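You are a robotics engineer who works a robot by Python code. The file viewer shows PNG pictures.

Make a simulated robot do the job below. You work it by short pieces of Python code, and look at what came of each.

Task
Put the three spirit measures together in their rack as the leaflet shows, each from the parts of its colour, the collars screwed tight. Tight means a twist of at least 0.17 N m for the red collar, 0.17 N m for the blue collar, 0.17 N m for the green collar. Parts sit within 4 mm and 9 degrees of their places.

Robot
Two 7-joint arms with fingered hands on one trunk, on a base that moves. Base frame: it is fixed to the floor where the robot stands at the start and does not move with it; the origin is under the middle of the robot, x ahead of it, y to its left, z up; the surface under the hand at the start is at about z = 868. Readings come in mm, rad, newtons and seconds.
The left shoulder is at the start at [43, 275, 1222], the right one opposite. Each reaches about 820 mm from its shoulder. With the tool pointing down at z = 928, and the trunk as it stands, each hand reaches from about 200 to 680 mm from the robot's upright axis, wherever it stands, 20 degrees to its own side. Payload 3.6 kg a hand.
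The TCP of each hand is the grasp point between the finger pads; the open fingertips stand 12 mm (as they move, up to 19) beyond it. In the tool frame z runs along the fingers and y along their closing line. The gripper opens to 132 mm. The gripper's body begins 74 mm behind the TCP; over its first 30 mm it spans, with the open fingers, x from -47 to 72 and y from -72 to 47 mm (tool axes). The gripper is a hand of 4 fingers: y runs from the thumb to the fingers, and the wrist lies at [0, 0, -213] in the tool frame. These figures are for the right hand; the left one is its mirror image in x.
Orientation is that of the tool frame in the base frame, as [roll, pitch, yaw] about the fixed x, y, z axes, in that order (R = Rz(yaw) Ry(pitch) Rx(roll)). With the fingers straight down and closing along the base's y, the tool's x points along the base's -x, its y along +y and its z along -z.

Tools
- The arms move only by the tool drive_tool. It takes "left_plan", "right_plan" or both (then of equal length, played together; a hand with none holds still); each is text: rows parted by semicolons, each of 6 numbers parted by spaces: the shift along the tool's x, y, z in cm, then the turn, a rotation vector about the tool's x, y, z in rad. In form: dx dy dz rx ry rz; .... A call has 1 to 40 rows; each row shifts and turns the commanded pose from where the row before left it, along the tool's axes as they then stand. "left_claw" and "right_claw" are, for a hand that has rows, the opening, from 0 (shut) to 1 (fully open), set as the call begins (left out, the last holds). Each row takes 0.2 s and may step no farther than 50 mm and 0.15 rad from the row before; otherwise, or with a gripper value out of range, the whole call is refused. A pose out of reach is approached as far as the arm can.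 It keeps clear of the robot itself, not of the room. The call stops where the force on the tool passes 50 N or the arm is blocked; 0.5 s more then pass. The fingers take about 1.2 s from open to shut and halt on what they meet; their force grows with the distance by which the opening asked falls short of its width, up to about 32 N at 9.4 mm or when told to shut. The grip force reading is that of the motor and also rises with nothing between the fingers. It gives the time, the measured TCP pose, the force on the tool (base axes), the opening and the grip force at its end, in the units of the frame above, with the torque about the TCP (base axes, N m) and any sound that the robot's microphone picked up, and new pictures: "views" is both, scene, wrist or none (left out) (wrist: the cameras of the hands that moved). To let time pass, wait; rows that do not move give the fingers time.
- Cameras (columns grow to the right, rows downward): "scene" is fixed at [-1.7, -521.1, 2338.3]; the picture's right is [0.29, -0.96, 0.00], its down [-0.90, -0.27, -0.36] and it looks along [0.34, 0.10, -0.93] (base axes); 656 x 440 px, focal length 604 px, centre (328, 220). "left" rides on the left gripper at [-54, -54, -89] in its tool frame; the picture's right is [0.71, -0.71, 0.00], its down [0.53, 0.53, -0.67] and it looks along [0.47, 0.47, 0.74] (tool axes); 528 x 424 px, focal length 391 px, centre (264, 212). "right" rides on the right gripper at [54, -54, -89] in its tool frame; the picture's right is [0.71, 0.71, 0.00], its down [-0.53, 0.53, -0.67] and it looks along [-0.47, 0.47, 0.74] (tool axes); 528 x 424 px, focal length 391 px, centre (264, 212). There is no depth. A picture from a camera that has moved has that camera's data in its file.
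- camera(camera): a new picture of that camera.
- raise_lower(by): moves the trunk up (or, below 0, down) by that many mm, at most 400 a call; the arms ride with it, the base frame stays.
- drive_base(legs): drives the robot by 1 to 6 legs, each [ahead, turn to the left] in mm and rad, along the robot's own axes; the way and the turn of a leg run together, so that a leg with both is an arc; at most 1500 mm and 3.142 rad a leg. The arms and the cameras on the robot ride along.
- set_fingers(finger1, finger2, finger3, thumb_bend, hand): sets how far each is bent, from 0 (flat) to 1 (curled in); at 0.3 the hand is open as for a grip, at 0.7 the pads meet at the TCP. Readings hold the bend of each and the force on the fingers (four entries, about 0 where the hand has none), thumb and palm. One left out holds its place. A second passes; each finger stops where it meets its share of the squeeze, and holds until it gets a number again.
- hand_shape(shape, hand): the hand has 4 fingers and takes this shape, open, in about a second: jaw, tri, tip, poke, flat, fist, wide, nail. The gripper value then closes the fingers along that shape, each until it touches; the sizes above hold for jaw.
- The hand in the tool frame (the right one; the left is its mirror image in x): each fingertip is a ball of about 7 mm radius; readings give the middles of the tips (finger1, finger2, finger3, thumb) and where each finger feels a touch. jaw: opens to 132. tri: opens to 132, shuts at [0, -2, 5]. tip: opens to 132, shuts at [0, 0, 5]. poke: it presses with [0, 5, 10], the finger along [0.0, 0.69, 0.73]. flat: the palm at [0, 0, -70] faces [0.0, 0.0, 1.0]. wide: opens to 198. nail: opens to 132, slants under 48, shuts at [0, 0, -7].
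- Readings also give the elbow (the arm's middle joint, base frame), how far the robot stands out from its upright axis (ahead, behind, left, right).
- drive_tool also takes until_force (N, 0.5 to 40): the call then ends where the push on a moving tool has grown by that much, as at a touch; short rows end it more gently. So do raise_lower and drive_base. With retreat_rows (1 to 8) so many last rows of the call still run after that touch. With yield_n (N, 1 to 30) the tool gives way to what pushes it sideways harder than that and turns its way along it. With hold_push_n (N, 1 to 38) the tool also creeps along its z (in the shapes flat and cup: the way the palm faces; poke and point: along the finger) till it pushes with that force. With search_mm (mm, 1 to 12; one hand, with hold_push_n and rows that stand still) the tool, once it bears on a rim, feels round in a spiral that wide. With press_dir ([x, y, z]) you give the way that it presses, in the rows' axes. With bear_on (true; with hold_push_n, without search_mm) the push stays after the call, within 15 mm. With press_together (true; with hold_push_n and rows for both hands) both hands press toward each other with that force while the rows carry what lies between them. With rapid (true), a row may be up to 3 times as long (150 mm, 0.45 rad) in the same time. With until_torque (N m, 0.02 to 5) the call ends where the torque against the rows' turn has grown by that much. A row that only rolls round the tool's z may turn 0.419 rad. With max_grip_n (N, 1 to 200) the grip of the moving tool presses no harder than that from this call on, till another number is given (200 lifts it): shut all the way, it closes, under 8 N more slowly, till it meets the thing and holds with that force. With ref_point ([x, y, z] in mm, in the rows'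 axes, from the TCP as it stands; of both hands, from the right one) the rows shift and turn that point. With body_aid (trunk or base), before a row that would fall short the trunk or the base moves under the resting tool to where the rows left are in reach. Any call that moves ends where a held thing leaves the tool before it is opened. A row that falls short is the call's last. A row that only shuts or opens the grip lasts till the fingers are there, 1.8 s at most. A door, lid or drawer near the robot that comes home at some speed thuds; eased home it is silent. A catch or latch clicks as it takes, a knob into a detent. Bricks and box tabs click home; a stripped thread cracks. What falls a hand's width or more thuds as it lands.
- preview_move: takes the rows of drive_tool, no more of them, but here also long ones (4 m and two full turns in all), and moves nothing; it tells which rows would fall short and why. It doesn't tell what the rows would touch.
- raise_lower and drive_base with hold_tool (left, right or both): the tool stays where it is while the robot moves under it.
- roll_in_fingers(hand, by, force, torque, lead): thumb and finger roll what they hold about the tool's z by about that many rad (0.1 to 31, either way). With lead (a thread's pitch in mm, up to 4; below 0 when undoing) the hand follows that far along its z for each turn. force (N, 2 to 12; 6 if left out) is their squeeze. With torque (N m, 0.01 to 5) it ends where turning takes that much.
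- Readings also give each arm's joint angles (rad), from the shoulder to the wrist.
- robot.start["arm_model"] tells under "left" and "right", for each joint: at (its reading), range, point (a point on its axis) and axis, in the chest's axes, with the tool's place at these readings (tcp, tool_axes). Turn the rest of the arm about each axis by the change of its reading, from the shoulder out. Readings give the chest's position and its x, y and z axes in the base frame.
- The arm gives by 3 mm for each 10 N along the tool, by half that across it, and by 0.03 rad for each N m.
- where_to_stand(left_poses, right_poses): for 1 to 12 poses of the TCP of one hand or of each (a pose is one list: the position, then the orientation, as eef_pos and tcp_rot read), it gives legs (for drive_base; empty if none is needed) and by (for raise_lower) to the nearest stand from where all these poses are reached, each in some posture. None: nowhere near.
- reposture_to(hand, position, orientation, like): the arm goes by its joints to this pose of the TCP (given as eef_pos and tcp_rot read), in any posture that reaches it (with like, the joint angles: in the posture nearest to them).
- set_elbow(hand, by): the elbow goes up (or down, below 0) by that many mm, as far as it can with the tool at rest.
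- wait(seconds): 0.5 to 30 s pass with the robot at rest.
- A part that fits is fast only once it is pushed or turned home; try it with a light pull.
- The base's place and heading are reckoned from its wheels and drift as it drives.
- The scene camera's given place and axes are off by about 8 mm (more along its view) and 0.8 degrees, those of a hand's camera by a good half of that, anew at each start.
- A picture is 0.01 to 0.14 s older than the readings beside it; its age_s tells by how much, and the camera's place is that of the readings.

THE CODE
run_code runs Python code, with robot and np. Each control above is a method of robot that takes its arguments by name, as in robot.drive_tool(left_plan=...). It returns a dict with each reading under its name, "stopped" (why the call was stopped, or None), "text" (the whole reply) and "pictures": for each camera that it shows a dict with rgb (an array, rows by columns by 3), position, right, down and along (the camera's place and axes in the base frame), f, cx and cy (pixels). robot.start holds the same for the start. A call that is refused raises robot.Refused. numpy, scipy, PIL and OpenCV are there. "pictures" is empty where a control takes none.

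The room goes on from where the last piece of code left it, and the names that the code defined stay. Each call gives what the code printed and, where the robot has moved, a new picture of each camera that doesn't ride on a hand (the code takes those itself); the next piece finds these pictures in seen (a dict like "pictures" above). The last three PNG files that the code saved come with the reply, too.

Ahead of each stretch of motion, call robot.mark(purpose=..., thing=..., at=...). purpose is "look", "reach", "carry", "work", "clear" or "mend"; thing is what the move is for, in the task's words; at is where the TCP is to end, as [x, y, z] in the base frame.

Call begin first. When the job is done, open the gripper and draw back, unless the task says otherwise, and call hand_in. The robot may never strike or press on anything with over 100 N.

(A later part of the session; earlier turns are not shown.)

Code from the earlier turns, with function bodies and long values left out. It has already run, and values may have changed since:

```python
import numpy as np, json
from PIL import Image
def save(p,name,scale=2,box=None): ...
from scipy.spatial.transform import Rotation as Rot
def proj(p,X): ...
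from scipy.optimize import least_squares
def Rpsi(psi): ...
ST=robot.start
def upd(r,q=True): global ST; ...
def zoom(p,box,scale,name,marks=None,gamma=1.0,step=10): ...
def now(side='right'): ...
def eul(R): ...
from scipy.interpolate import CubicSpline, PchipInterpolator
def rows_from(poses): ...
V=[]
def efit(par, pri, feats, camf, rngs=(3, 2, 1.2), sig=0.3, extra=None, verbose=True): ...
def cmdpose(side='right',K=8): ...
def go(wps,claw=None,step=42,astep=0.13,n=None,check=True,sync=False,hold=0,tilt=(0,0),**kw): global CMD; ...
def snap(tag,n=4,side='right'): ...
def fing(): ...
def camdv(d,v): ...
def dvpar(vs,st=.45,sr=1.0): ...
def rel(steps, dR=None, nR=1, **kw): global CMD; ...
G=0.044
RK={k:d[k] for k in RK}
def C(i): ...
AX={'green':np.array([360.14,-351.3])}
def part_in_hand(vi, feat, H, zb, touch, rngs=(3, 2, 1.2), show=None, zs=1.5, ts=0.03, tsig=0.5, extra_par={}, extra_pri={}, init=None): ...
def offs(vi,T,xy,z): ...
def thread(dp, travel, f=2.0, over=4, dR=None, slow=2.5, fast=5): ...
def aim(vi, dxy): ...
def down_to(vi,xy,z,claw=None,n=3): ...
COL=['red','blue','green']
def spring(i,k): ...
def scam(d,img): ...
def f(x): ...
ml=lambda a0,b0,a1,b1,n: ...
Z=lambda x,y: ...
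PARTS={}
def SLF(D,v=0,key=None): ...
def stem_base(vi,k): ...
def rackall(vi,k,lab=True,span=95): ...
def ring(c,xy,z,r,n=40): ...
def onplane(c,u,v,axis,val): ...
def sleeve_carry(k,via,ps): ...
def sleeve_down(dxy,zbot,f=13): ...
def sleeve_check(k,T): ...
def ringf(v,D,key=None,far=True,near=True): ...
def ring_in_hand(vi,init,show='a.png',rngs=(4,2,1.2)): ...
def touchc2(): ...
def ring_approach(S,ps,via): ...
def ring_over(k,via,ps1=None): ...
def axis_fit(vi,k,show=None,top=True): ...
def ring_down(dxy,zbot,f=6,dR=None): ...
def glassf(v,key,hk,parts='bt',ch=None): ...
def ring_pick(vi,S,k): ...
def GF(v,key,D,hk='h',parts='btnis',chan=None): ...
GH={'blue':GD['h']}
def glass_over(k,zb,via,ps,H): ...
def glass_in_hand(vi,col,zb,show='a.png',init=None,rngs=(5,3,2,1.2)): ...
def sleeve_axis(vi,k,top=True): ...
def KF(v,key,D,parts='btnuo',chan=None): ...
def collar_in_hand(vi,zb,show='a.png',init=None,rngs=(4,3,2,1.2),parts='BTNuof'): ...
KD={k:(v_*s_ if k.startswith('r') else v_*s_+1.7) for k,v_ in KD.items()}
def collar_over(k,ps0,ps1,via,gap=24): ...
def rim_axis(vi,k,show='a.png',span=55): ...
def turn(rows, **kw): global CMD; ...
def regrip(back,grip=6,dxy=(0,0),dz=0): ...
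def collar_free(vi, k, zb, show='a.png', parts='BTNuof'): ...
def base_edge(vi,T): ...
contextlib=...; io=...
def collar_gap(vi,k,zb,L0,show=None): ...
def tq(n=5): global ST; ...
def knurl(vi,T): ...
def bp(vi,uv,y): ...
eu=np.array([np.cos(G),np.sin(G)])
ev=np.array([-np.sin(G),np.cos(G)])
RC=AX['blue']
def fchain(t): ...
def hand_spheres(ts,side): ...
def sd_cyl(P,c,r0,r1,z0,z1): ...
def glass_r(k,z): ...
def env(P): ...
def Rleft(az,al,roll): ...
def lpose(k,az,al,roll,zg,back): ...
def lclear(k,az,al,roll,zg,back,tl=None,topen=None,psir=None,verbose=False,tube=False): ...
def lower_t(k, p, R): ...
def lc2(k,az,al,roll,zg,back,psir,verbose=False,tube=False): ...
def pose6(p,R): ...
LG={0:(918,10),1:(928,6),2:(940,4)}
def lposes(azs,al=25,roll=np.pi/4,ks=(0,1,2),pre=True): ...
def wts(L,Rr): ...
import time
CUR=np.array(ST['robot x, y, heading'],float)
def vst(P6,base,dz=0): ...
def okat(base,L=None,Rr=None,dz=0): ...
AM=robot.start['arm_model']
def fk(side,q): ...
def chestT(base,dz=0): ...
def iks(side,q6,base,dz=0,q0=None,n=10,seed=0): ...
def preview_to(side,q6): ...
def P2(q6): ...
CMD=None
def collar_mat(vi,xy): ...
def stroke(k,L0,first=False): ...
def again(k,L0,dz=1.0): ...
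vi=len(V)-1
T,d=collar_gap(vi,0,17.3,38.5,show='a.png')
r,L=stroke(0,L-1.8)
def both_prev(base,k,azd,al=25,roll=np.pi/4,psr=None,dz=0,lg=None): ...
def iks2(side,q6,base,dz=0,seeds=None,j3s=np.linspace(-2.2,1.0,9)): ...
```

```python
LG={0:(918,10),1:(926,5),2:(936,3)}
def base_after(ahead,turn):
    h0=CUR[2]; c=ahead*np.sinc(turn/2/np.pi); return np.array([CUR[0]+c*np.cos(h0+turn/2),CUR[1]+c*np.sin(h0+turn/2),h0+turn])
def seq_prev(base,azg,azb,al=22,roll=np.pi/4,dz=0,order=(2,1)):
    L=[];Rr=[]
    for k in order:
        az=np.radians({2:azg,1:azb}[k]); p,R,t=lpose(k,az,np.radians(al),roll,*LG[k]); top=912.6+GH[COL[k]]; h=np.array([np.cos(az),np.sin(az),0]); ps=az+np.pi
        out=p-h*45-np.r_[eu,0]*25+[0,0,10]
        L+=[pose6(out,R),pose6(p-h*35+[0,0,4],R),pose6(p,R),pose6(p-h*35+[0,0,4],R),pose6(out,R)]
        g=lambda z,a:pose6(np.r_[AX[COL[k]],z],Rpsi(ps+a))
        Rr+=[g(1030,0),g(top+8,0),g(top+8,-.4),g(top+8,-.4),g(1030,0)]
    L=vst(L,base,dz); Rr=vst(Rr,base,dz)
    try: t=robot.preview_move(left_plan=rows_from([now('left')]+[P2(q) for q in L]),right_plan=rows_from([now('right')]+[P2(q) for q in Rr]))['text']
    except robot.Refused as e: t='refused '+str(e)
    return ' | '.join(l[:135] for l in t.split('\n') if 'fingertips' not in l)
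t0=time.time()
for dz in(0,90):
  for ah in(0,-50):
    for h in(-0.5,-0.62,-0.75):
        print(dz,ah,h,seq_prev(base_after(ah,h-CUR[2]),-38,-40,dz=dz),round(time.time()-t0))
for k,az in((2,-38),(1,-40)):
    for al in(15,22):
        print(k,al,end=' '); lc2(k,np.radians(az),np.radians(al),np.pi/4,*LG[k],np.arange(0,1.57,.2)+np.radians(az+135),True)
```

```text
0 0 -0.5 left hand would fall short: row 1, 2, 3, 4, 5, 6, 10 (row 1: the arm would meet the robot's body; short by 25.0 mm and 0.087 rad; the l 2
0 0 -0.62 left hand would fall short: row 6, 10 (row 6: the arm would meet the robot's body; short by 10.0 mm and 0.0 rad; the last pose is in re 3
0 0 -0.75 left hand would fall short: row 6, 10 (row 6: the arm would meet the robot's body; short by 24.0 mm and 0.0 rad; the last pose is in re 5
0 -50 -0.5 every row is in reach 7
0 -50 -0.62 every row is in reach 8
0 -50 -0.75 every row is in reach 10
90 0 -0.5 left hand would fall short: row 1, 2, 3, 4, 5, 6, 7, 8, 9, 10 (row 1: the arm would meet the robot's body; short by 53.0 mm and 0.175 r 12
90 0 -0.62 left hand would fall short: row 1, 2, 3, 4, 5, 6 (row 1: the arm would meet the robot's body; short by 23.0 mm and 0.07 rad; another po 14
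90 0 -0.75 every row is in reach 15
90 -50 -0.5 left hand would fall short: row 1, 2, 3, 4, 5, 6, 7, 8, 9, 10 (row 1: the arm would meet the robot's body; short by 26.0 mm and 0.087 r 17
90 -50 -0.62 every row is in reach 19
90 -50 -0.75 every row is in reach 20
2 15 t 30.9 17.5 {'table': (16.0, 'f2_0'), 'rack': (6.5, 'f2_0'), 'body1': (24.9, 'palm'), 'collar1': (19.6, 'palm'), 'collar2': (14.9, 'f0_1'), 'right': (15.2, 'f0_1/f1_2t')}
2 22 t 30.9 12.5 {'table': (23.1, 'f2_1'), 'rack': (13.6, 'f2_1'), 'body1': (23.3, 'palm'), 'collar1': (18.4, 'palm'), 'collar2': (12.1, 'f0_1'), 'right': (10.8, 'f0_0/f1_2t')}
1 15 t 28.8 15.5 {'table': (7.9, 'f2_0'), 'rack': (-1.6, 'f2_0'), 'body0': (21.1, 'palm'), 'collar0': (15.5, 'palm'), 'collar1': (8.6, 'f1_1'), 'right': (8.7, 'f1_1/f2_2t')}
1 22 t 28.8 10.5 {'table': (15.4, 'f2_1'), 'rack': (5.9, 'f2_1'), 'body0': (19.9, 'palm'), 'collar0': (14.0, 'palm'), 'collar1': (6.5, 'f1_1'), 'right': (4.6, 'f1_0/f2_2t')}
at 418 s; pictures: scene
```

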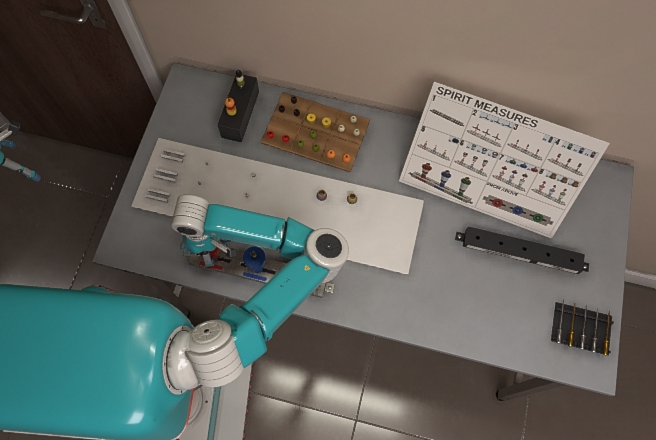

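```python
def seq_prev(base,azs,als=(25,22,22),roll=np.pi/4,dz=0,order=(2,1,0)):
    L=[];Rr=[]
    for k in order:
        az=np.radians(azs[k]); p,R,t=lpose(k,az,np.radians(als[k]),roll,*LG[k]); top=912.6+GH[COL[k]]; h=np.array([np.cos(az),np.sin(az),0]); ps=az+np.pi
        out=p-h*45-np.r_[eu,0]*(25 if k else 15)+[0,0,10]
        L+=[pose6(out,R),pose6(p-h*35+[0,0,4],R),pose6(p,R),pose6(p-h*35+[0,0,4],R),pose6(out,R)]
        g=lambda z,a:pose6(np.r_[AX[COL[k]],z],Rpsi(ps+a))
        Rr+=[g(1030,0),g(top+8,0),g(top+8,-.4),g(top+8,-.4),g(1030,0)]
    L=vst(L,base,dz); Rr=vst(Rr,base,dz)
    try: t=robot.preview_move(left_plan=rows_from([now('left')]+[P2(q) for q in L]),right_plan=rows_from([now('right')]+[P2(q) for q in Rr]))['text']
    except robot.Refused as e: t='refused '+str(e)
    return ' | '.join(l[:150] for l in t.split('\n') if 'fingertips' not in l)
t0=time.time()
for ah in(-50,-80):
    for h in(-0.45,-0.55):
      for azr in(-30,-45,-60):
        print(ah,h,azr,seq_prev(base_after(ah,h-CUR[2]),(azr,-40,-40)),round(time.time()-t0))
```

```text
-50 -0.45 -30 left hand would fall short: row 1, 5, 11, 15 (row 1: the arm would meet the robot's body; short by 10.0 mm and 0.035 rad; the last pose is in reach wi 2
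-50 -0.45 -45 left hand would fall short: row 1, 5, 11, 12, 13, 14, 15 (row 1: the arm would meet the robot's body; short by 10.0 mm and 0.035 rad; another posture  3
-50 -0.45 -60 left hand would fall short: row 1, 5, 11, 12, 13, 14, 15 (row 1: the arm would meet the robot's body; short by 10.0 mm and 0.035 rad; another posture  5
-50 -0.55 -30 left hand would fall short: row 11, 12 (row 11: the arm would meet the robot's body; short by 39.0 mm and 0.07 rad; the last pose is in reach with the | right hand would fall short: row 11, 12, 13, 15 (row 11: the arm would meet the other arm; short by 11.0 mm and 0.017 rad; another posture of the arm  8
-50 -0.55 -45 left hand would fall short: row 11, 12 (row 11: the arm would meet the robot's body; short by 30.0 mm and 0.017 rad; the last pose is in reach with th | right hand would fall short: row 11, 12, 15 (row 11: the arm would meet the other arm; short by 10.0 mm and 0.0 rad; another posture of the arm reache 12
-50 -0.55 -60 left hand would fall short: row 11, 12, 13, 14, 15 (row 11: the arm would meet the robot's body; short by 88.0 mm and 0.227 rad; another posture of th | right hand would fall short: row 11, 12, 15 (row 11: the arm would meet the other arm; short by 7.0 mm and 0.017 rad; another posture of the arm reach 15
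-80 -0.45 -30 every row is in reach 17
-80 -0.45 -45 left hand would fall short: row 11, 12, 13, 14, 15 (row 11: the arm would meet the robot's body; short by 67.0 mm and 0.052 rad; another posture of th 19
-80 -0.45 -60 left hand would fall short: row 11, 12, 13, 14, 15 (row 11: the arm would meet the robot's body; short by 113.0 mm and 0.279 rad; another posture of t 21
-80 -0.55 -30 every row is in reach 23
-80 -0.55 -45 left hand would fall short: row 11, 12, 13, 14, 15 (row 11: the arm would meet the robot's body; short by 27.0 mm and 0.017 rad; another posture of th 25
-80 -0.55 -60 left hand would fall short: row 11, 12, 13, 14, 15 (row 11: the arm would meet the robot's body; short by 94.0 mm and 0.244 rad; another posture of th 26
at 418 s; pictures: scene
```

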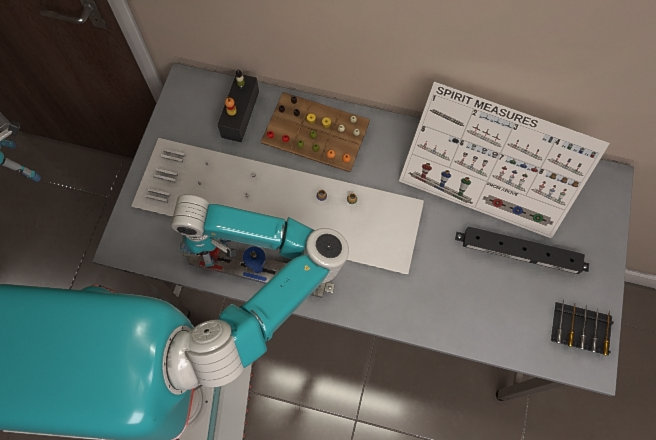

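```python
t0=time.time()
for ah in(-80,-100,-120):
    for h in(-0.4,-0.5,-0.6):
        b=base_after(ah,h-CUR[2]); cp,ca=chestT(b); sh=ca@np.array(AM['right']['point'][1])+cp
        dist=[round(np.linalg.norm(np.r_[AX[COL[k]],912.6+GH[COL[k]]+8+213]-sh)) for k in range(3)]
        print(ah,h,dist,[seq_prev(b,(azr,azb,-38))[:60] for azr,azb in((-15,-30),(-30,-38))],round(time.time()-t0))
print(np.linalg.norm(np.diff(np.array(AM['right']['point']),axis=0),axis=1))
```

```text
-80 -0.4 [521, 503, 512] ['left hand would fall short: row 1, 3, 5 (row 1: the arm woul', 'left hand would fall short: row 1, 3, 5 (row 1: the arm woul'] 5
-80 -0.5 [543, 529, 540] ['every row is in reach', 'every row is in reach'] 8
-80 -0.6 [563, 553, 567] ['right hand would fall short: row 11, 12, 13, 14, 15 (row 11:', 'right hand would fall short: row 11, 12, 13, 14, 15 (row 11:'] 13
-100 -0.4 [540, 523, 532] ['left hand would fall short: row 3 (row 3: the arm would meet', 'left hand would fall short: row 3 (row 3: the arm would meet'] 17
-100 -0.5 [561, 548, 559] ['every row is in reach', 'every row is in reach'] 20
-100 -0.6 [581, 572, 586] ['right hand would fall short: row 11, 12, 13, 14, 15 (row 11:', 'right hand would fall short: row 11, 12, 13, 14, 15 (row 11:'] 25
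-120 -0.4 [558, 542, 551] ['every row is in reach', 'every row is in reach'] 28
-120 -0.5 [579, 567, 579] ['right hand would fall short: row 11, 12, 13, 14, 15 (row 11:', 'right hand would fall short: row 11, 12, 13, 14, 15 (row 11:'] 33
-120 -0.6 [599, 591, 605] ['right hand would fall short: row 11, 12, 13, 14, 15 (row 11:', 'right hand would fall short: row 11, 12, 13, 14, 15 (row 11:'] 40
[ 68.04307459  93.65740761 220.28656337  96.58949218 195.90594682  55.00581787]
at 418 s; pictures: scene
```

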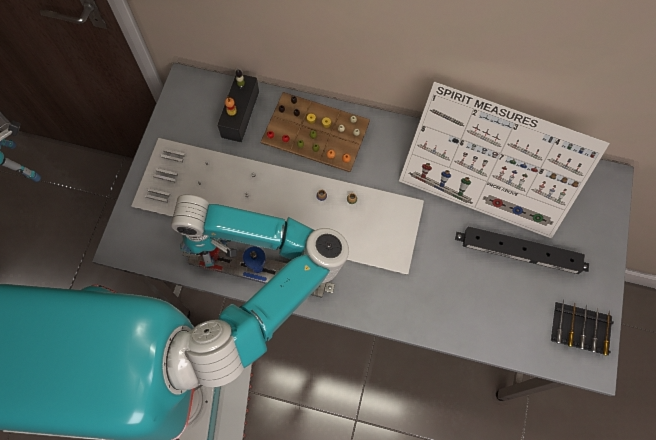

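```python
robot.mark(purpose='clear',thing='red collar',at=[352,-122,1005])
r=rel([(0,0,0)],claw=0.58)
p0=eul(CMD[1])[2]; x,y=CMD[0][:2]; g=AX['green']; PG=2.72
robot.mark(purpose='reach',thing='green collar',at=[*g,989])
r=go([(x,y,985,p0+.2),(x+3,y-8,1012,p0+.5),(x+18,y-55,1036,p0+1.0),(374,-255,1044,p0+1.6),(g[0]+4,g[1]+20,1042,PG-.12),(g[0],g[1],1036,PG)],step=36,astep=0.148)
v=snap('green above'); save(v,'a.png',2)
r=upd(robot.drive_base(legs=[[-95,-0.687]],hold_tool='right')); CMD=None
print(r['stopped'],r['robot x, y, heading'],r['left_eef_pos'],r['right_joint angles'],r['right_elbow'])
v=snap('green above, new stand'); save(v,'b.png',2)
```

```text
t 419.2 stop None | pos [350.4, -120.2, 954.7] tilt [-0.0006 -0.001 ] psi 0.5036 | F [0.6, 0.0, 0.1] T [-0.01, -0.01, -0.01] w 75.9 gf 0.0
  > right_mean force: [0.1, -0.03, 0.78]
t 422.8 stop None | pos [360.7, -351.8, 1036.5] tilt [-0.0016  0.004 ] psi 2.7196 | F [0.3, -0.3, 0.1] T [0.0, 0.03, 0.03] w 76.0 gf 0.0
view 123 green above tool [ 360.19 -351.56 1036.35] [-0.0018  0.0029  2.7188] err [-0.41 -0.11  0.35]
t 429.6 stop None | pos [354.6, -354.8, 1036.5] tilt [-0.0036 -0.002 ] psi 2.7116 | F [-0.2, 0.2, -0.7] T [-0.02, -0.02, -0.03] w 76.0 gf 0.1
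None [-76.8, 33.5, -0.494] [373.9, 43.6, 1128.2] [1.443, 0.546, -1.007, 1.127, -1.726, 1.756, -0.794] [76.0, -425.4, 1200.3]
view 124 green above, new stand tool [ 354.33 -355.09 1036.54] [-0.0027 -0.0027  2.7108] err None
at 430 s; pictures: scene, a.png, b.png
```

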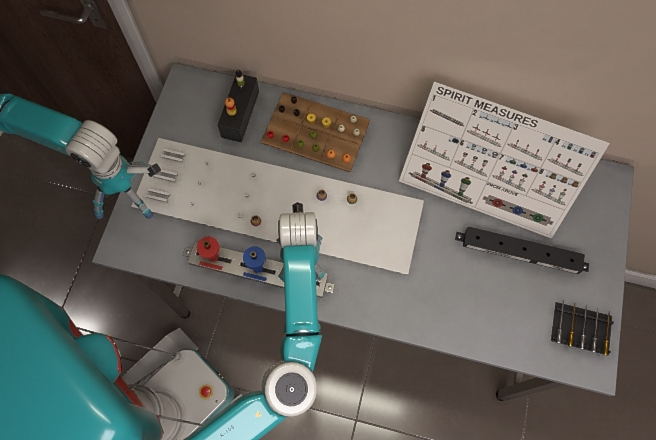

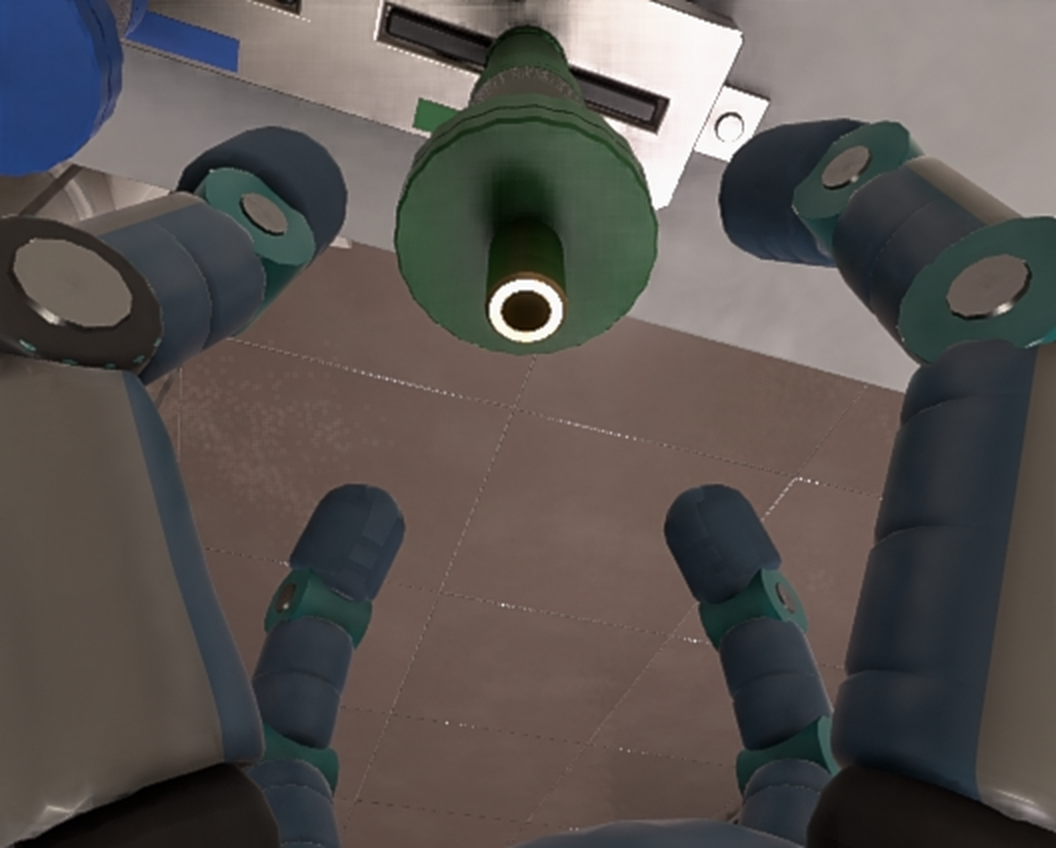

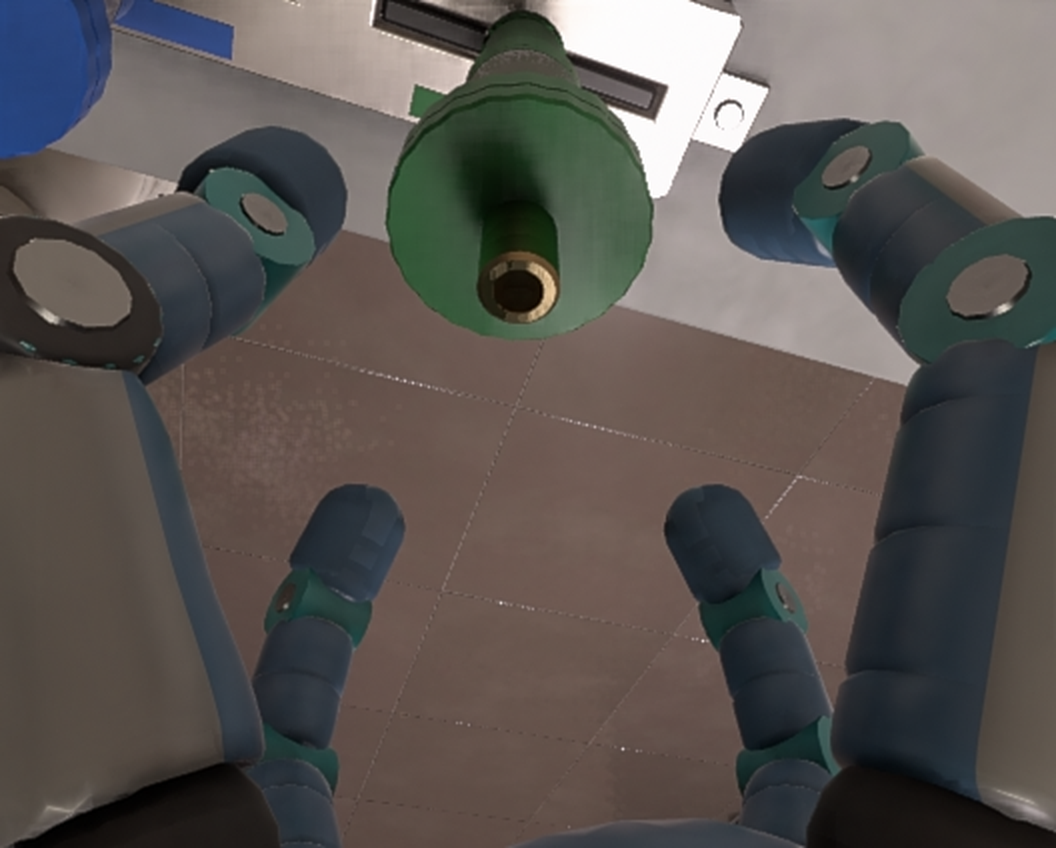

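```python
def collar_abs(vi,k,init_xy,show=None,parts='btnuof',eng=8.6):
    tp,tR=V[vi]['tp'],V[vi]['tR']; b0=tR.T@(np.r_[init_xy,909.8+GH[COL[k]]-eng]-tp)
    with contextlib.redirect_stdout(io.StringIO()):
        T=part_in_hand(vi,KF(0,None,KD,parts),KD['ht'],b0[2],np.r_[b0[:2],7.8],show=show,init=[*b0,0,0],rngs=(9,6,4,3,2,1.2),tsig=10,zs=0.7)
    b=tp+tR@T[0]; print('collar bottom',b.round(2),'axis',(tR@T[1][:,2]).round(4),'in tool',T[0].round(2)); return b,T
b123,_=collar_abs(123,2,AX['green']); b124,_=collar_abs(124,2,AX['green']+[0,-2],show='a.png')
```

```text
collar bottom [ 360.89 -350.12  971.25] axis [ 0.0031 -0.0004  1.    ] in tool [-0.14 -1.49 65.1 ]
collar bottom [ 357.9  -350.96  970.94] axis [ 0.0038 -0.0026  1.    ] in tool [ 1.69 -5.08 65.61]
at 430 s; pictures: a.png
```

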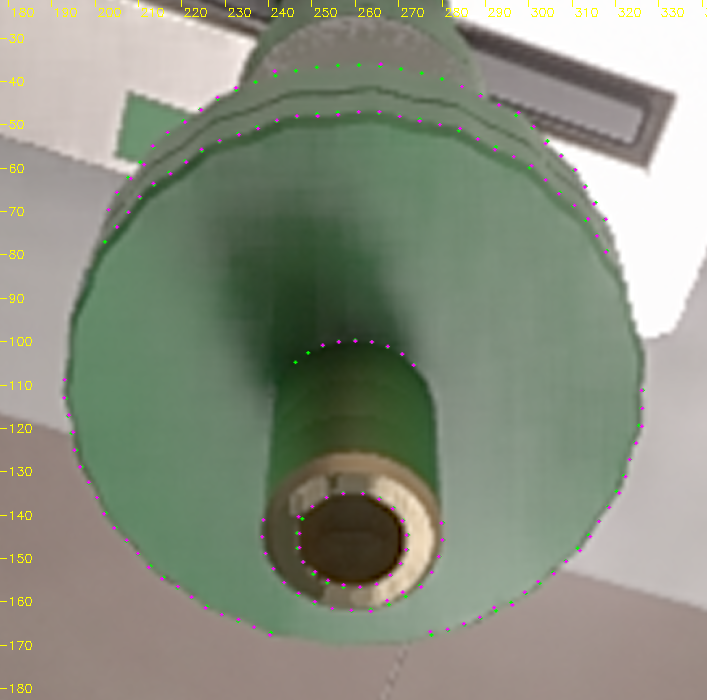

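```python
def locrack_wide(vi,k,init):
    pa,pr_=dvpar((vi,),3,8); pa['dv%d'%vi]=np.array(init,float); pr_['dv%d'%vi]=(np.array(init,float),np.array([3,3,.5,1,1,10]))
    d,info=efit(pa,pr_,[(v,lambda d,c,fn=fn:fn(RK,c),o) for v,fn,o in rackall(vi,k)],camdv,rngs=(5,3,2,1.2)); print('dv',d['dv%d'%vi].round(2),info['sd']['dv%d'%vi].round(2)); return d['dv%d'%vi]
d123=locrack_wide(123,2,np.zeros(6)); d124=locrack_wide(124,2,[3,.85,0,0,0,0])
AX0={k:v_.copy() for k,v_ in AX.items()}; RK0=dict(RK); G0=G; PARTS0={k:v_.copy() for k,v_ in PARTS.items()}
print(V[123]['tp'],V[124]['tp'])
```

```text
n 47 med|r| 0.227 rms 0.471 cost 31.4
dv [-0.09 -0.06  1.44  0.12  0.09 -4.21] [0.18 0.19 0.23 0.99 0.99 1.57]
n 35 med|r| 0.281 rms 0.422 cost 25.7
dv [3.43 0.6  1.91 0.18 0.2  2.  ] [0.18 0.19 0.24 0.99 1.   1.99]
[ 360.19397858 -351.56106526 1036.34886817] [ 354.32737851 -355.09455175 1036.54386454]
at 430 s; pictures: none, as the robot has not moved
```

```python
def set_frame(anchor_old,anchor_new,dyaw):
    global G,eu,ev,RC
    Rz=Rot.from_rotvec([0,0,dyaw]).as_matrix()[:2,:2]; f=lambda q:Rz@(np.array(q)-anchor_old)+anchor_new
    for k in AX: AX[k]=f(AX[k])
    for k in PARTS: PARTS[k]=f(PARTS[k])
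    RK['c']=f(RK['c']); RK['g']+=dyaw; G+=dyaw; eu=np.array([np.cos(G),np.sin(G)]); ev=np.array([-np.sin(G),np.cos(G)]); RC=AX['blue'].copy()
AX['green']=np.array([360.7,-350.3]); AX['blue']=np.array([355.3,-236.4]); AX['red']=np.array([350.4,-119.7])
set_frame(np.array([360.7,-350.3]),np.array([357.5,-351.1]),-0.006); print(AX)
CUR=np.array(ST['robot x, y, heading'],float); CP=np.array(ST['chest position']); CA=np.array(ST['chest axes']).T
from scipy.spatial.transform import Slerp
def gpath(P0,wps,step=38,astep=0.13,n=None):
    # wps: list of (p,R); smooth in position, slerp in orientation, eased
    K=[P0]+list(wps); Ps=np.array([k[0] for k in K]); Rs=Rot.from_matrix([k[1] for k in K])
    seg=np.maximum(np.maximum(np.linalg.norm(np.diff(Ps,axis=0),axis=1)/step,(Rs[:-1].inv()*Rs[1:]).magnitude()/astep),1e-3); s=np.r_[0,np.cumsum(seg)]
    f=PchipInterpolator(s,Ps); sl=Slerp(s,Rs); ss=np.linspace(0,s[-1],500); D=f(ss); RR=sl(ss)
    c=np.r_[0,np.cumsum(np.maximum(np.linalg.norm(np.diff(D,axis=0),axis=1)/step,(RR[:-1].inv()*RR[1:]).magnitude()/astep)+1e-9)]
    N=n or max(1,int(np.ceil(c[-1]))+(1 if c[-1]>1.5 else 0)); w=np.ones(N)
    if N>2: w[0]=.55; w[-1]=.45
    t=np.clip(np.interp(np.r_[0,np.cumsum(w)]/w.sum()*c[-1],c,ss),0,s[-1])
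    return [(f(x),sl(x).as_matrix()) for x in t]
def path_clear(PL,ts,PR=None,tr=44):
    S,Rr,Lb=hand_spheres(ts,'left'); S2,R2,L2=hand_spheres([tr]*4,'right'); worst={}
    for i,(p,R) in enumerate(PL):
        W=S@R.T+p; E=env(W)
        E={k:(D-Rr) for k,D in E.items()}
        if PR is not None:
            q,Q=PR[min(i,len(PR)-1)]; W2=S2@Q.T+q; E['right']=(np.linalg.norm(W[:,None]-W2[None],axis=2)-Rr[:,None]-R2[None]).min(1)
        for k,D in E.items():
            j=D.argmin()
            if k not in worst or D[j]<worst[k][0]: worst[k]=(round(float(D[j]),1),i,str(Lb[j]))
    print({k:v_ for k,v_ in worst.items() if v_[0]<40})
CMDL=list(cmdpose('left')[:2]); CMD=list(cmdpose()[:2]); print(CMDL[0],CMD[0])
AZ={2:np.radians(-38),1:np.radians(-36),0:np.radians(-25)}; AL={2:np.radians(22),1:np.radians(22),0:np.radians(25)}
def hold(k): 
    p,R,t=lpose(k,AZ[k],AL[k],np.pi/4,*LG[k]); return p,R,t,np.array([np.cos(AZ[k]),np.sin(AZ[k]),0])
p,R,t,h=hold(2); U=np.r_[eu,0]
sl=Slerp([0,1],Rot.from_matrix([CMDL[1],R])); print('turn',(Rot.from_matrix(CMDL[1]).inv()*Rot.from_matrix(R)).magnitude())
PL=gpath(CMDL,[(np.array([335,-90,1095.]),sl(.45).as_matrix()),(np.array([292,-235,1000.]),sl(.9).as_matrix()),(p-h*50-U*12+[0,0,16],R),(p-h*33+[0,0,4],R)])
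tgt=np.r_[b124[:2]-V[124]['tp'][:2]+CMD[0][:2],b124[2]+16.3]
PRr=gpath(CMD,[(np.r_[tgt[:2],1018],Rpsi(2.72)),(tgt,Rpsi(2.72))],step=12); PRr+=[PRr[-1]]*(len(PL)-len(PRr)); print(len(PL),tgt)
path_clear(PL,[13]*4,PRr,38)
print(robot.preview_move(left_plan=rows_from(PL),right_plan=rows_from(PRr))['text'])
```

```text
{'green': array([ 357.5, -351.1]), 'red': array([ 348.5837771 , -120.44235116]), 'blue': array([ 352.7834931 , -237.16965039])}
[ 374.7086059    43.35307497 1127.6343619 ] [ 355.60541852 -355.4335061  1036.82004024]
turn 1.4975353267969098
16 [ 359.17610078 -351.29424353  987.24414592]
{'table': (26.9, 15, 'f2_1'), 'rack': (17.6, 15, 'f2_1'), 'body1': (23.5, 15, 'f1_0'), 'collar1': (18.3, 15, 'f1_0'), 'body2': (18.3, 15, 'f0_2t'), 'collar2': (28.8, 15, 'f1_1'), 'right': (22.4, 15, 'f0_1')}
every row is in reach
left fingertips at the last pose, as now bent (base frame): [[306.0, -376.0, 968.0], [370.0, -295.0, 968.0], [339.0, -271.0, 872.0], [276.0, -352.0, 872.0]]
right fingertips at the last pose, as now bent (base frame): [[400.0, -370.0, 982.0], [341.0, -392.0, 982.0], [319.0, -333.0, 981.0], [378.0, -310.0, 982.0]]
at 430 s; pictures: scene
```

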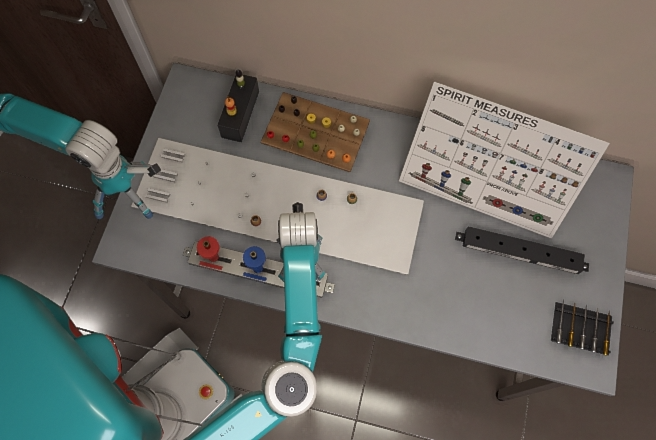

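```python
def both(PL=None,PR=None,**kw):
    global CMD,CMDL
    a={}
    n=max(len(P) for P in(PL,PR) if P is not None)
    if PL is not None: a['left_plan']=rows_from(PL+[PL[-1]]*(n-len(PL)))
    if PR is not None: a['right_plan']=rows_from(PR+[PR[-1]]*(n-len(PR)))
    t=robot.preview_move(**a)['text']
    if not t.startswith('every row'): print(t); raise RuntimeError('not in reach')
    r=upd(robot.drive_tool(**a,**kw)); ok=r['stopped'] is None and not any(k in kw for k in('hold_push_n','until_torque','yield_n'))
    if PL is not None: CMDL=list(PL[-1]) if ok else None
    if PR is not None: CMD=list(PR[-1]) if ok else None
    lb(); return r
def lb():
    r=ST; print(' L pos',r['left_eef_pos'],'F',r['left_ft_force'],'T',r['left_wrist_torque'],'w',r['left_width'],'bend',r['left_bend'],'ff',r['left_finger forces'],'\n   tips',r['left_fingertips'],'touch',r.get('left_touch'),'q',r['left_joint angles'],'heard',r.get('heard'))
tgt[:2]=[357.6,-351.1]
PRr=gpath(CMD,[(np.r_[tgt[:2],1018],Rpsi(2.72)),(tgt,Rpsi(2.72))],step=10)
robot.mark(purpose='reach',thing='green glass and collar',at=[*np.round(p,1)])
r=both(PL,PRr,left_claw=0.1,right_claw=0.5,max_grip_n=12)
vl=snap('left pre green',side='left'); save(vl,'a.png',2)
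v=snap('right at green'); save(v,'b.png',2); T,d=collar_gap(len(V)-1,2,16.3,61.8)
```

```text
t 433.7 stop None | pos [357.6, -351.3, 986.9] tilt [-0.0026 -0.004 ] psi 2.7176 | F [-0.2, 0.4, 0.1] T [0.0, 0.01, 0.03] w 66.0 gf 0.0
 L pos [317.8, -321.4, 922.6] F [-0.3, -0.2, 0.4] T [-0.01, 0.0, 0.0] w 13.2 bend [0.66, 0.66, 0.66, 0.66] ff [0.0, 0.0, 0.1, 0.1, 0.1, 0.1] 
   tips [[-12.8, 0.1, 5.4], [-0.1, 13.3, 4.9], [12.7, 0.5, 5.0], [0.2, -12.7, 5.1]] touch None q [1.552, -0.068, -1.852, 1.321, -2.833, 1.344, -0.264] heard None
view 125 left pre green tool [ 318.06 -319.6   924.76] [ 1.0501 -0.7121  4.416 ] err [-39.54  31.5  -62.49]
view 126 right at green tool [ 357.51 -351.57  987.1 ] [-0.0015 -0.004   2.717 ] err [-0.09 -0.47 -0.14]
126 [ 2.08 -1.03 15.18] [-0.0044 -0.0043 -1.    ] {'L': np.float64(61.733), 'k': array([0.005, 0.003])} 0.16 [9, 9, 24, 25] engaged 8.67
at 434 s; pictures: scene, a.png, b.png
```

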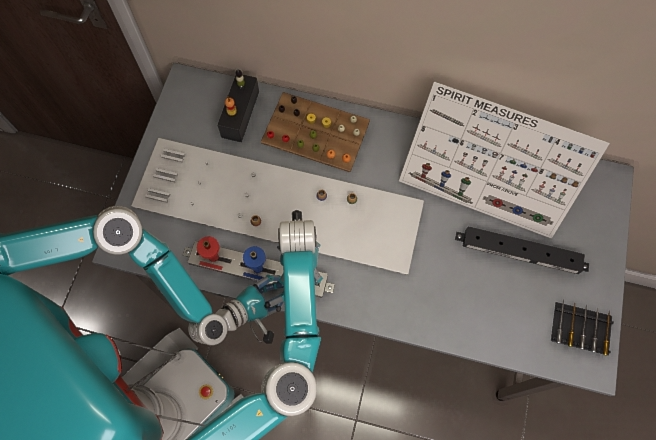

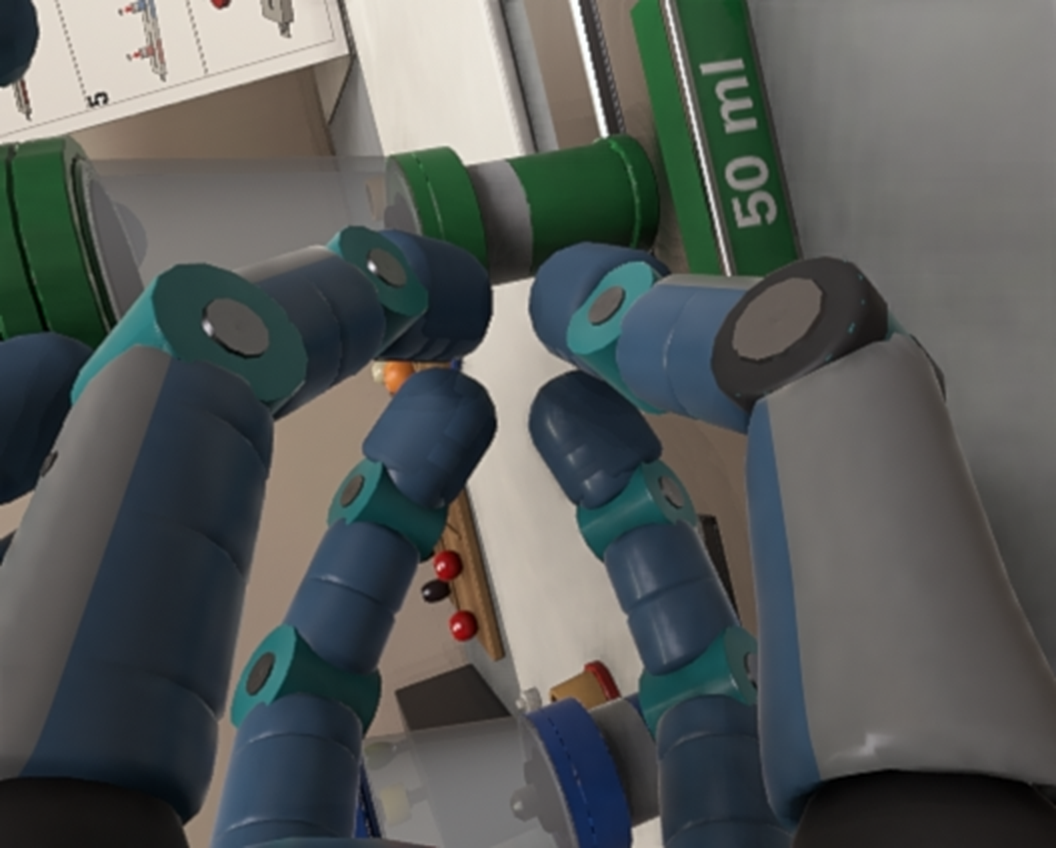

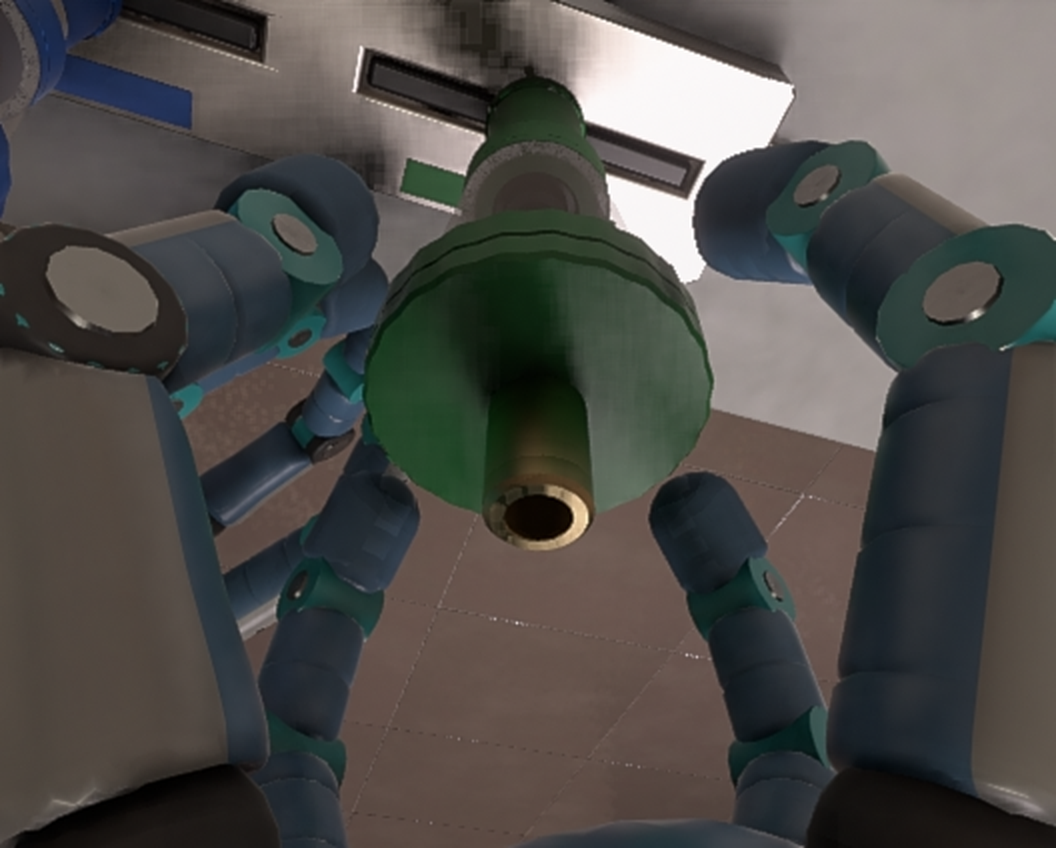

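```python
print('left cmd',CMDL[0].round(2))
sh=V[126]['tR']@np.r_[T[0][:2]-[0,.35],0]*0.7; print(sh)
r=rel([(sh[0],sh[1],0.8)],claw=0,max_grip_n=12); fing()
v=snap('right grips green'); vi=len(V)-1; T,d=collar_gap(vi,2,16,61.8); print('collar at',(V[vi]['tp']+V[vi]['tR']@T[0]).round(2))
r=upd(robot.set_fingers(finger1=0.5,finger2=0.5,hand='left')); lb()
vl=snap('left pre green open',side='left'); save(vl,'a.png',2)
```

```text
left cmd [ 319.03 -321.04  921.61]
[ 1.72292368  0.28117826 -0.00444871]
t 434.3 stop None | pos [360.9, -349.5, 988.1] tilt [-0.0026 -0.004 ] psi 2.7166 | F [-0.4, 0.3, -1.1] T [0.03, -0.01, -0.01] w 54.8 gf 0.0
tips [[35.3, 0.7, 4.5], [0.0, 35.5, 5.1], [-35.2, -0.6, 5.5], [0.6, -32.7, 6.2]] touch None ff [0.0, 0.0, 0.0, 0.0, 0.0, 0.1]
view 127 right grips green tool [ 359.93 -350.56  987.81] [-0.0014 -0.0032  2.7165] err [ 0.6   0.26 -0.24]
127 [ 0.56 -0.12 16.01] [-0.0024  0.0023 -1.    ] {'L': np.float64(61.763), 'k': array([0.003, 0.003])} 0.16 [9, 9, 24, 27] engaged 8.64
collar at [ 360.45 -350.64  971.79]
t 435.8 stop None | pos [359.5, -350.8, 986.8] tilt [-0.0036 -0.004 ] psi 2.7176 | F [-1.0, 0.8, -0.1] T [0.04, -0.02, 0.03] w 47.0 gf 12.3
 L pos [317.8, -321.5, 922.6] F [-0.5, -0.3, 0.2] T [0.03, -0.02, 0.01] w 14.3 bend [0.58, 0.59, 0.66, 0.66] ff [0.0, 0.0, 0.0, 0.0, 0.0, 0.0] 
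   tips [[-25.9, -0.1, 4.0], [0.3, 25.8, 5.3], [12.7, 0.5, 5.0], [0.2, -12.7, 5.1]] touch None q [1.552, -0.068, -1.852, 1.321, -2.833, 1.344, -0.264] heard None
view 128 left pre green open tool [ 318.06 -319.7   924.75] [ 1.05   -0.7121  4.416 ] err [-41.26  31.12 -63.29]
at 436 s; pictures: scene, a.png
```

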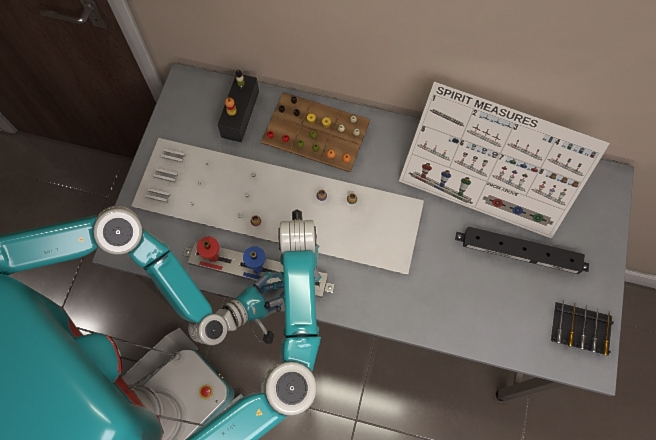

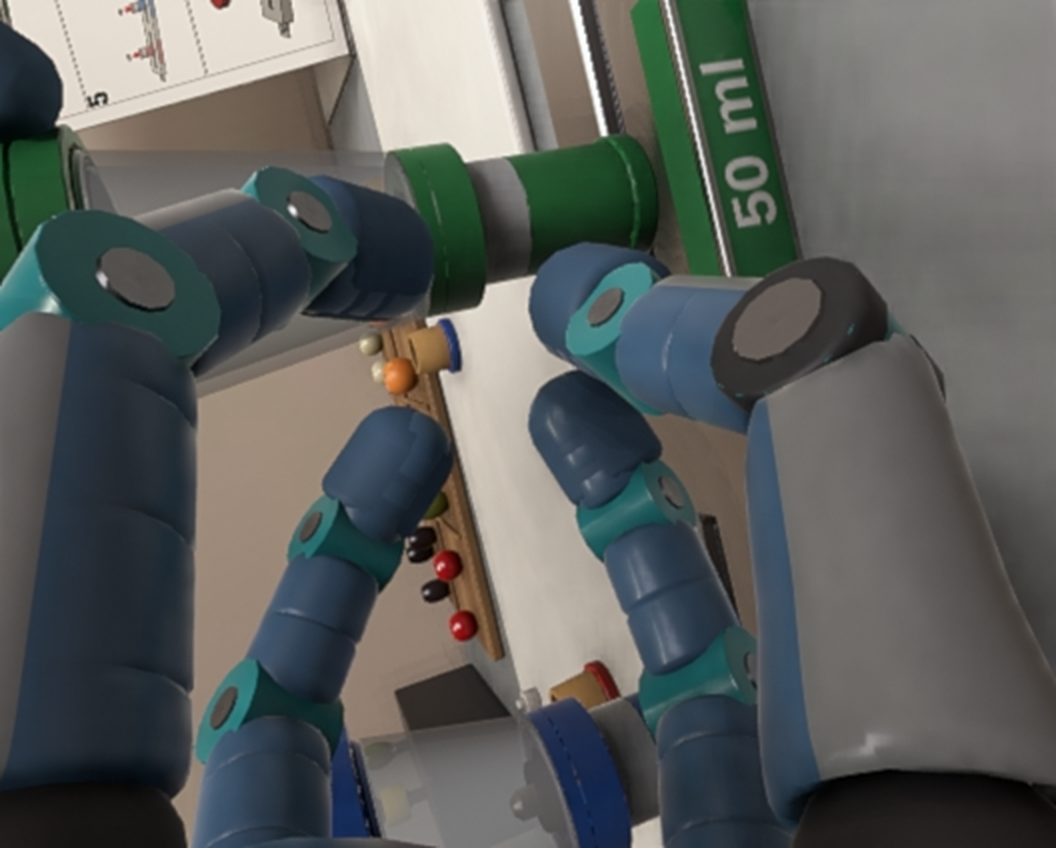

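```python
print(ST['text'].split('right_eef_pos')[0]); print(ST['text'].split('chest axes')[1])
r=upd(robot.wait(seconds=0.5)); lb()
vl=snap('left pre green open2',side='left')
a=[zoom(V[i],(0,50,130,200),4,None,None,0.7) for i in (125,128,129)]
Image.fromarray(np.hstack(a)).save('a.png')
c=V[125]; 
for P in([358,-351,975],[359,-351,975],[358,-350,975],[358,-351,976]): print(P,proj(c,np.array([P],float)).round(1))
```

```text
time_s: 435.8
left_eef_pos: [317.8, -321.5, 922.6]
left_tcp_rot: [2.091, 0.711, 1.271]
left_ft_force: [-0.5, -0.3, 0.2]
left_mean force: [-0.11, 0.21, -0.01]
left_wrist_torque: [0.03, -0.02, 0.01]
left_width: 14.3
left_gripper_force: 0.0
left_shape: fingers
left_bend: [0.58, 0.59, 0.66, 0.66]
left_finger forces: [0.0, 0.0, 0.0, 0.0, 0.0, 0.0]
left_fingertips: [[-25.9, -0.1, 4.0], [0.3, 25.8, 5.3], [12.7, 0.5, 5.0], [0.2, -12.7, 5.1]]
left_joint angles: [1.552, -0.068, -1.852, 1.321, -2.833, 1.344, -0.264]
left_elbow: [279.2, 15.6, 1159.4]

: [[0.8834, -0.4684, -0.016], [0.4684, 0.8835, 0.0], [0.0141, -0.0075, 0.9999]]
t 436.3 stop None | pos [359.5, -350.8, 986.9] tilt [-0.0036 -0.004 ] psi 2.7176 | F [0.2, 0.6, 0.2] T [0.01, -0.04, 0.04] w 47.0 gf 12.3
 L pos [317.8, -321.5, 922.6] F [0.7, 0.7, -0.8] T [-0.02, 0.04, -0.01] w 22.1 bend [0.53, 0.54, 0.66, 0.66] ff [0.1, 0.0, 0.0, 0.0, 0.1, 0.0] 
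   tips [[-35.2, -0.6, 4.6], [-0.2, 33.6, 5.3], [12.7, 0.5, 5.0], [0.2, -12.7, 5.1]] touch None q [1.552, -0.068, -1.852, 1.321, -2.833, 1.344, -0.264] heard None
view 129 left pre green open2 tool [ 318.06 -319.71  924.74] [ 1.0499 -0.712   4.416 ] err [-41.27  31.11 -63.3 ]
[358, -351, 975] [[ 77.8 150.8]]
[359, -351, 975] [[ 78.2 151.1]]
[358, -350, 975] [[ 78.6 153.6]]
[358, -351, 976] [[ 74.8 151.4]]
at 436 s; pictures: scene, a.png
```

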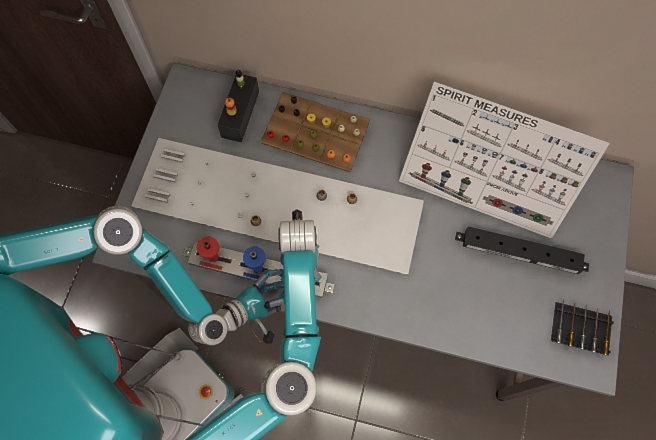

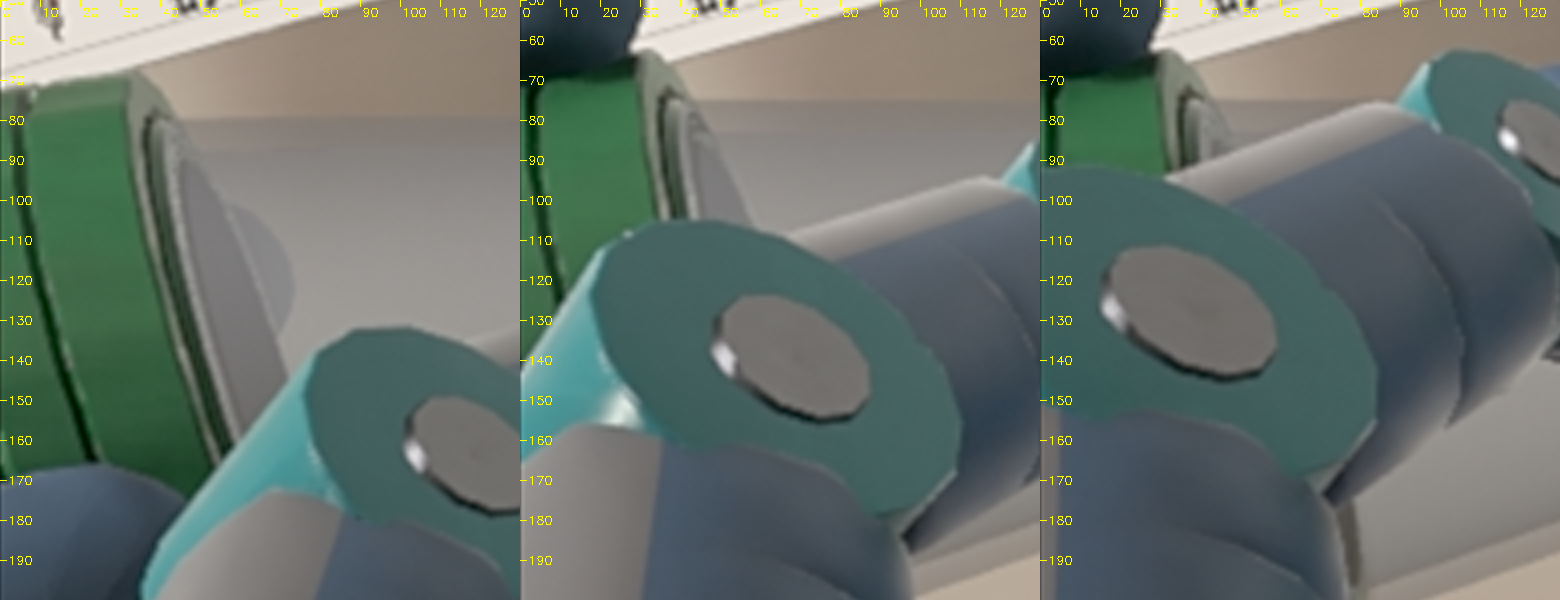

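```python
fing()
AX['green']=np.array([358.6,-350.9])
p,R,t,h=hold(2); print(p,t)
PL=gpath(CMDL,[(p-h*14+[0,0,1.5],R),(p,R)],step=7); 
PRr=[(CMD[0].copy(),CMD[1]),(CMD[0]+[-.3,.7,0],CMD[1]),(CMD[0]+[-.5,1.2,0],CMD[1])]
path_clear(PL,[39,39,13,13],PRr,30.5)
r=both(PL,PRr,until_force=4)
vl=snap('left at green',side='left'); save(vl,'a.png',2)
v=snap('right view'); save(v,'b.png',2)
```

```text
tips [[30.7, -0.4, 4.6], [0.3, 31.3, 4.8], [-29.2, 0.4, 4.3], [0.3, -28.7, 4.8]] touch [[27.9, -0.2, 4.6], [-1.4, 28.0, 4.7], [-25.2, 0.2, 5.1], [0.7, -25.1, 4.8]] ff [10.4, 10.8, 10.5, 0.0, 11.5, 0.1]
[ 346.13168126 -341.15868178  917.61047624] 30.906041335044197
{'table': (22.9, 6, 'f2_1'), 'rack': (13.4, 6, 'f2_1'), 'body1': (19.0, 1, 'f1_0'), 'collar1': (10.5, 0, 'f1_0'), 'body2': (-2.1, 6, 'f2_2t'), 'collar2': (11.4, 6, 'f1_1'), 'right': (9.9, 6, 'f1_1')}
left hand would fall short: row 5 (row 5: the arm would meet the robot's body; short by 6.0 mm and 0.0 rad; another posture of the arm reaches the last pose; with body_aid the robot looks for a place from which the rows are in reach)
left fingertips at the last pose, as now bent (base frame): [[342.0, -369.0, 939.0], [372.0, -330.0, 938.0], [353.0, -334.0, 907.0], [341.0, -349.0, 907.0]]
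right fingertips at the last pose, as now bent (base frame): [[387.0, -362.0, 983.0], [346.0, -378.0, 983.0], [332.0, -338.0, 983.0], [371.0, -323.0, 983.0]]
Traceback (most recent call last):
  File "code175", line 7, in <module>
    r=both(PL,PRr,until_force=4)
  File "code172", line 8, in both
    if not t.startswith('every row'): print(t); raise RuntimeError('not in reach')
                                                ^^^^^^^^^^^^^^^^^^^^^^^^^^^^^^^^^^
RuntimeError: not in reach
at 436 s; pictures: scene
```

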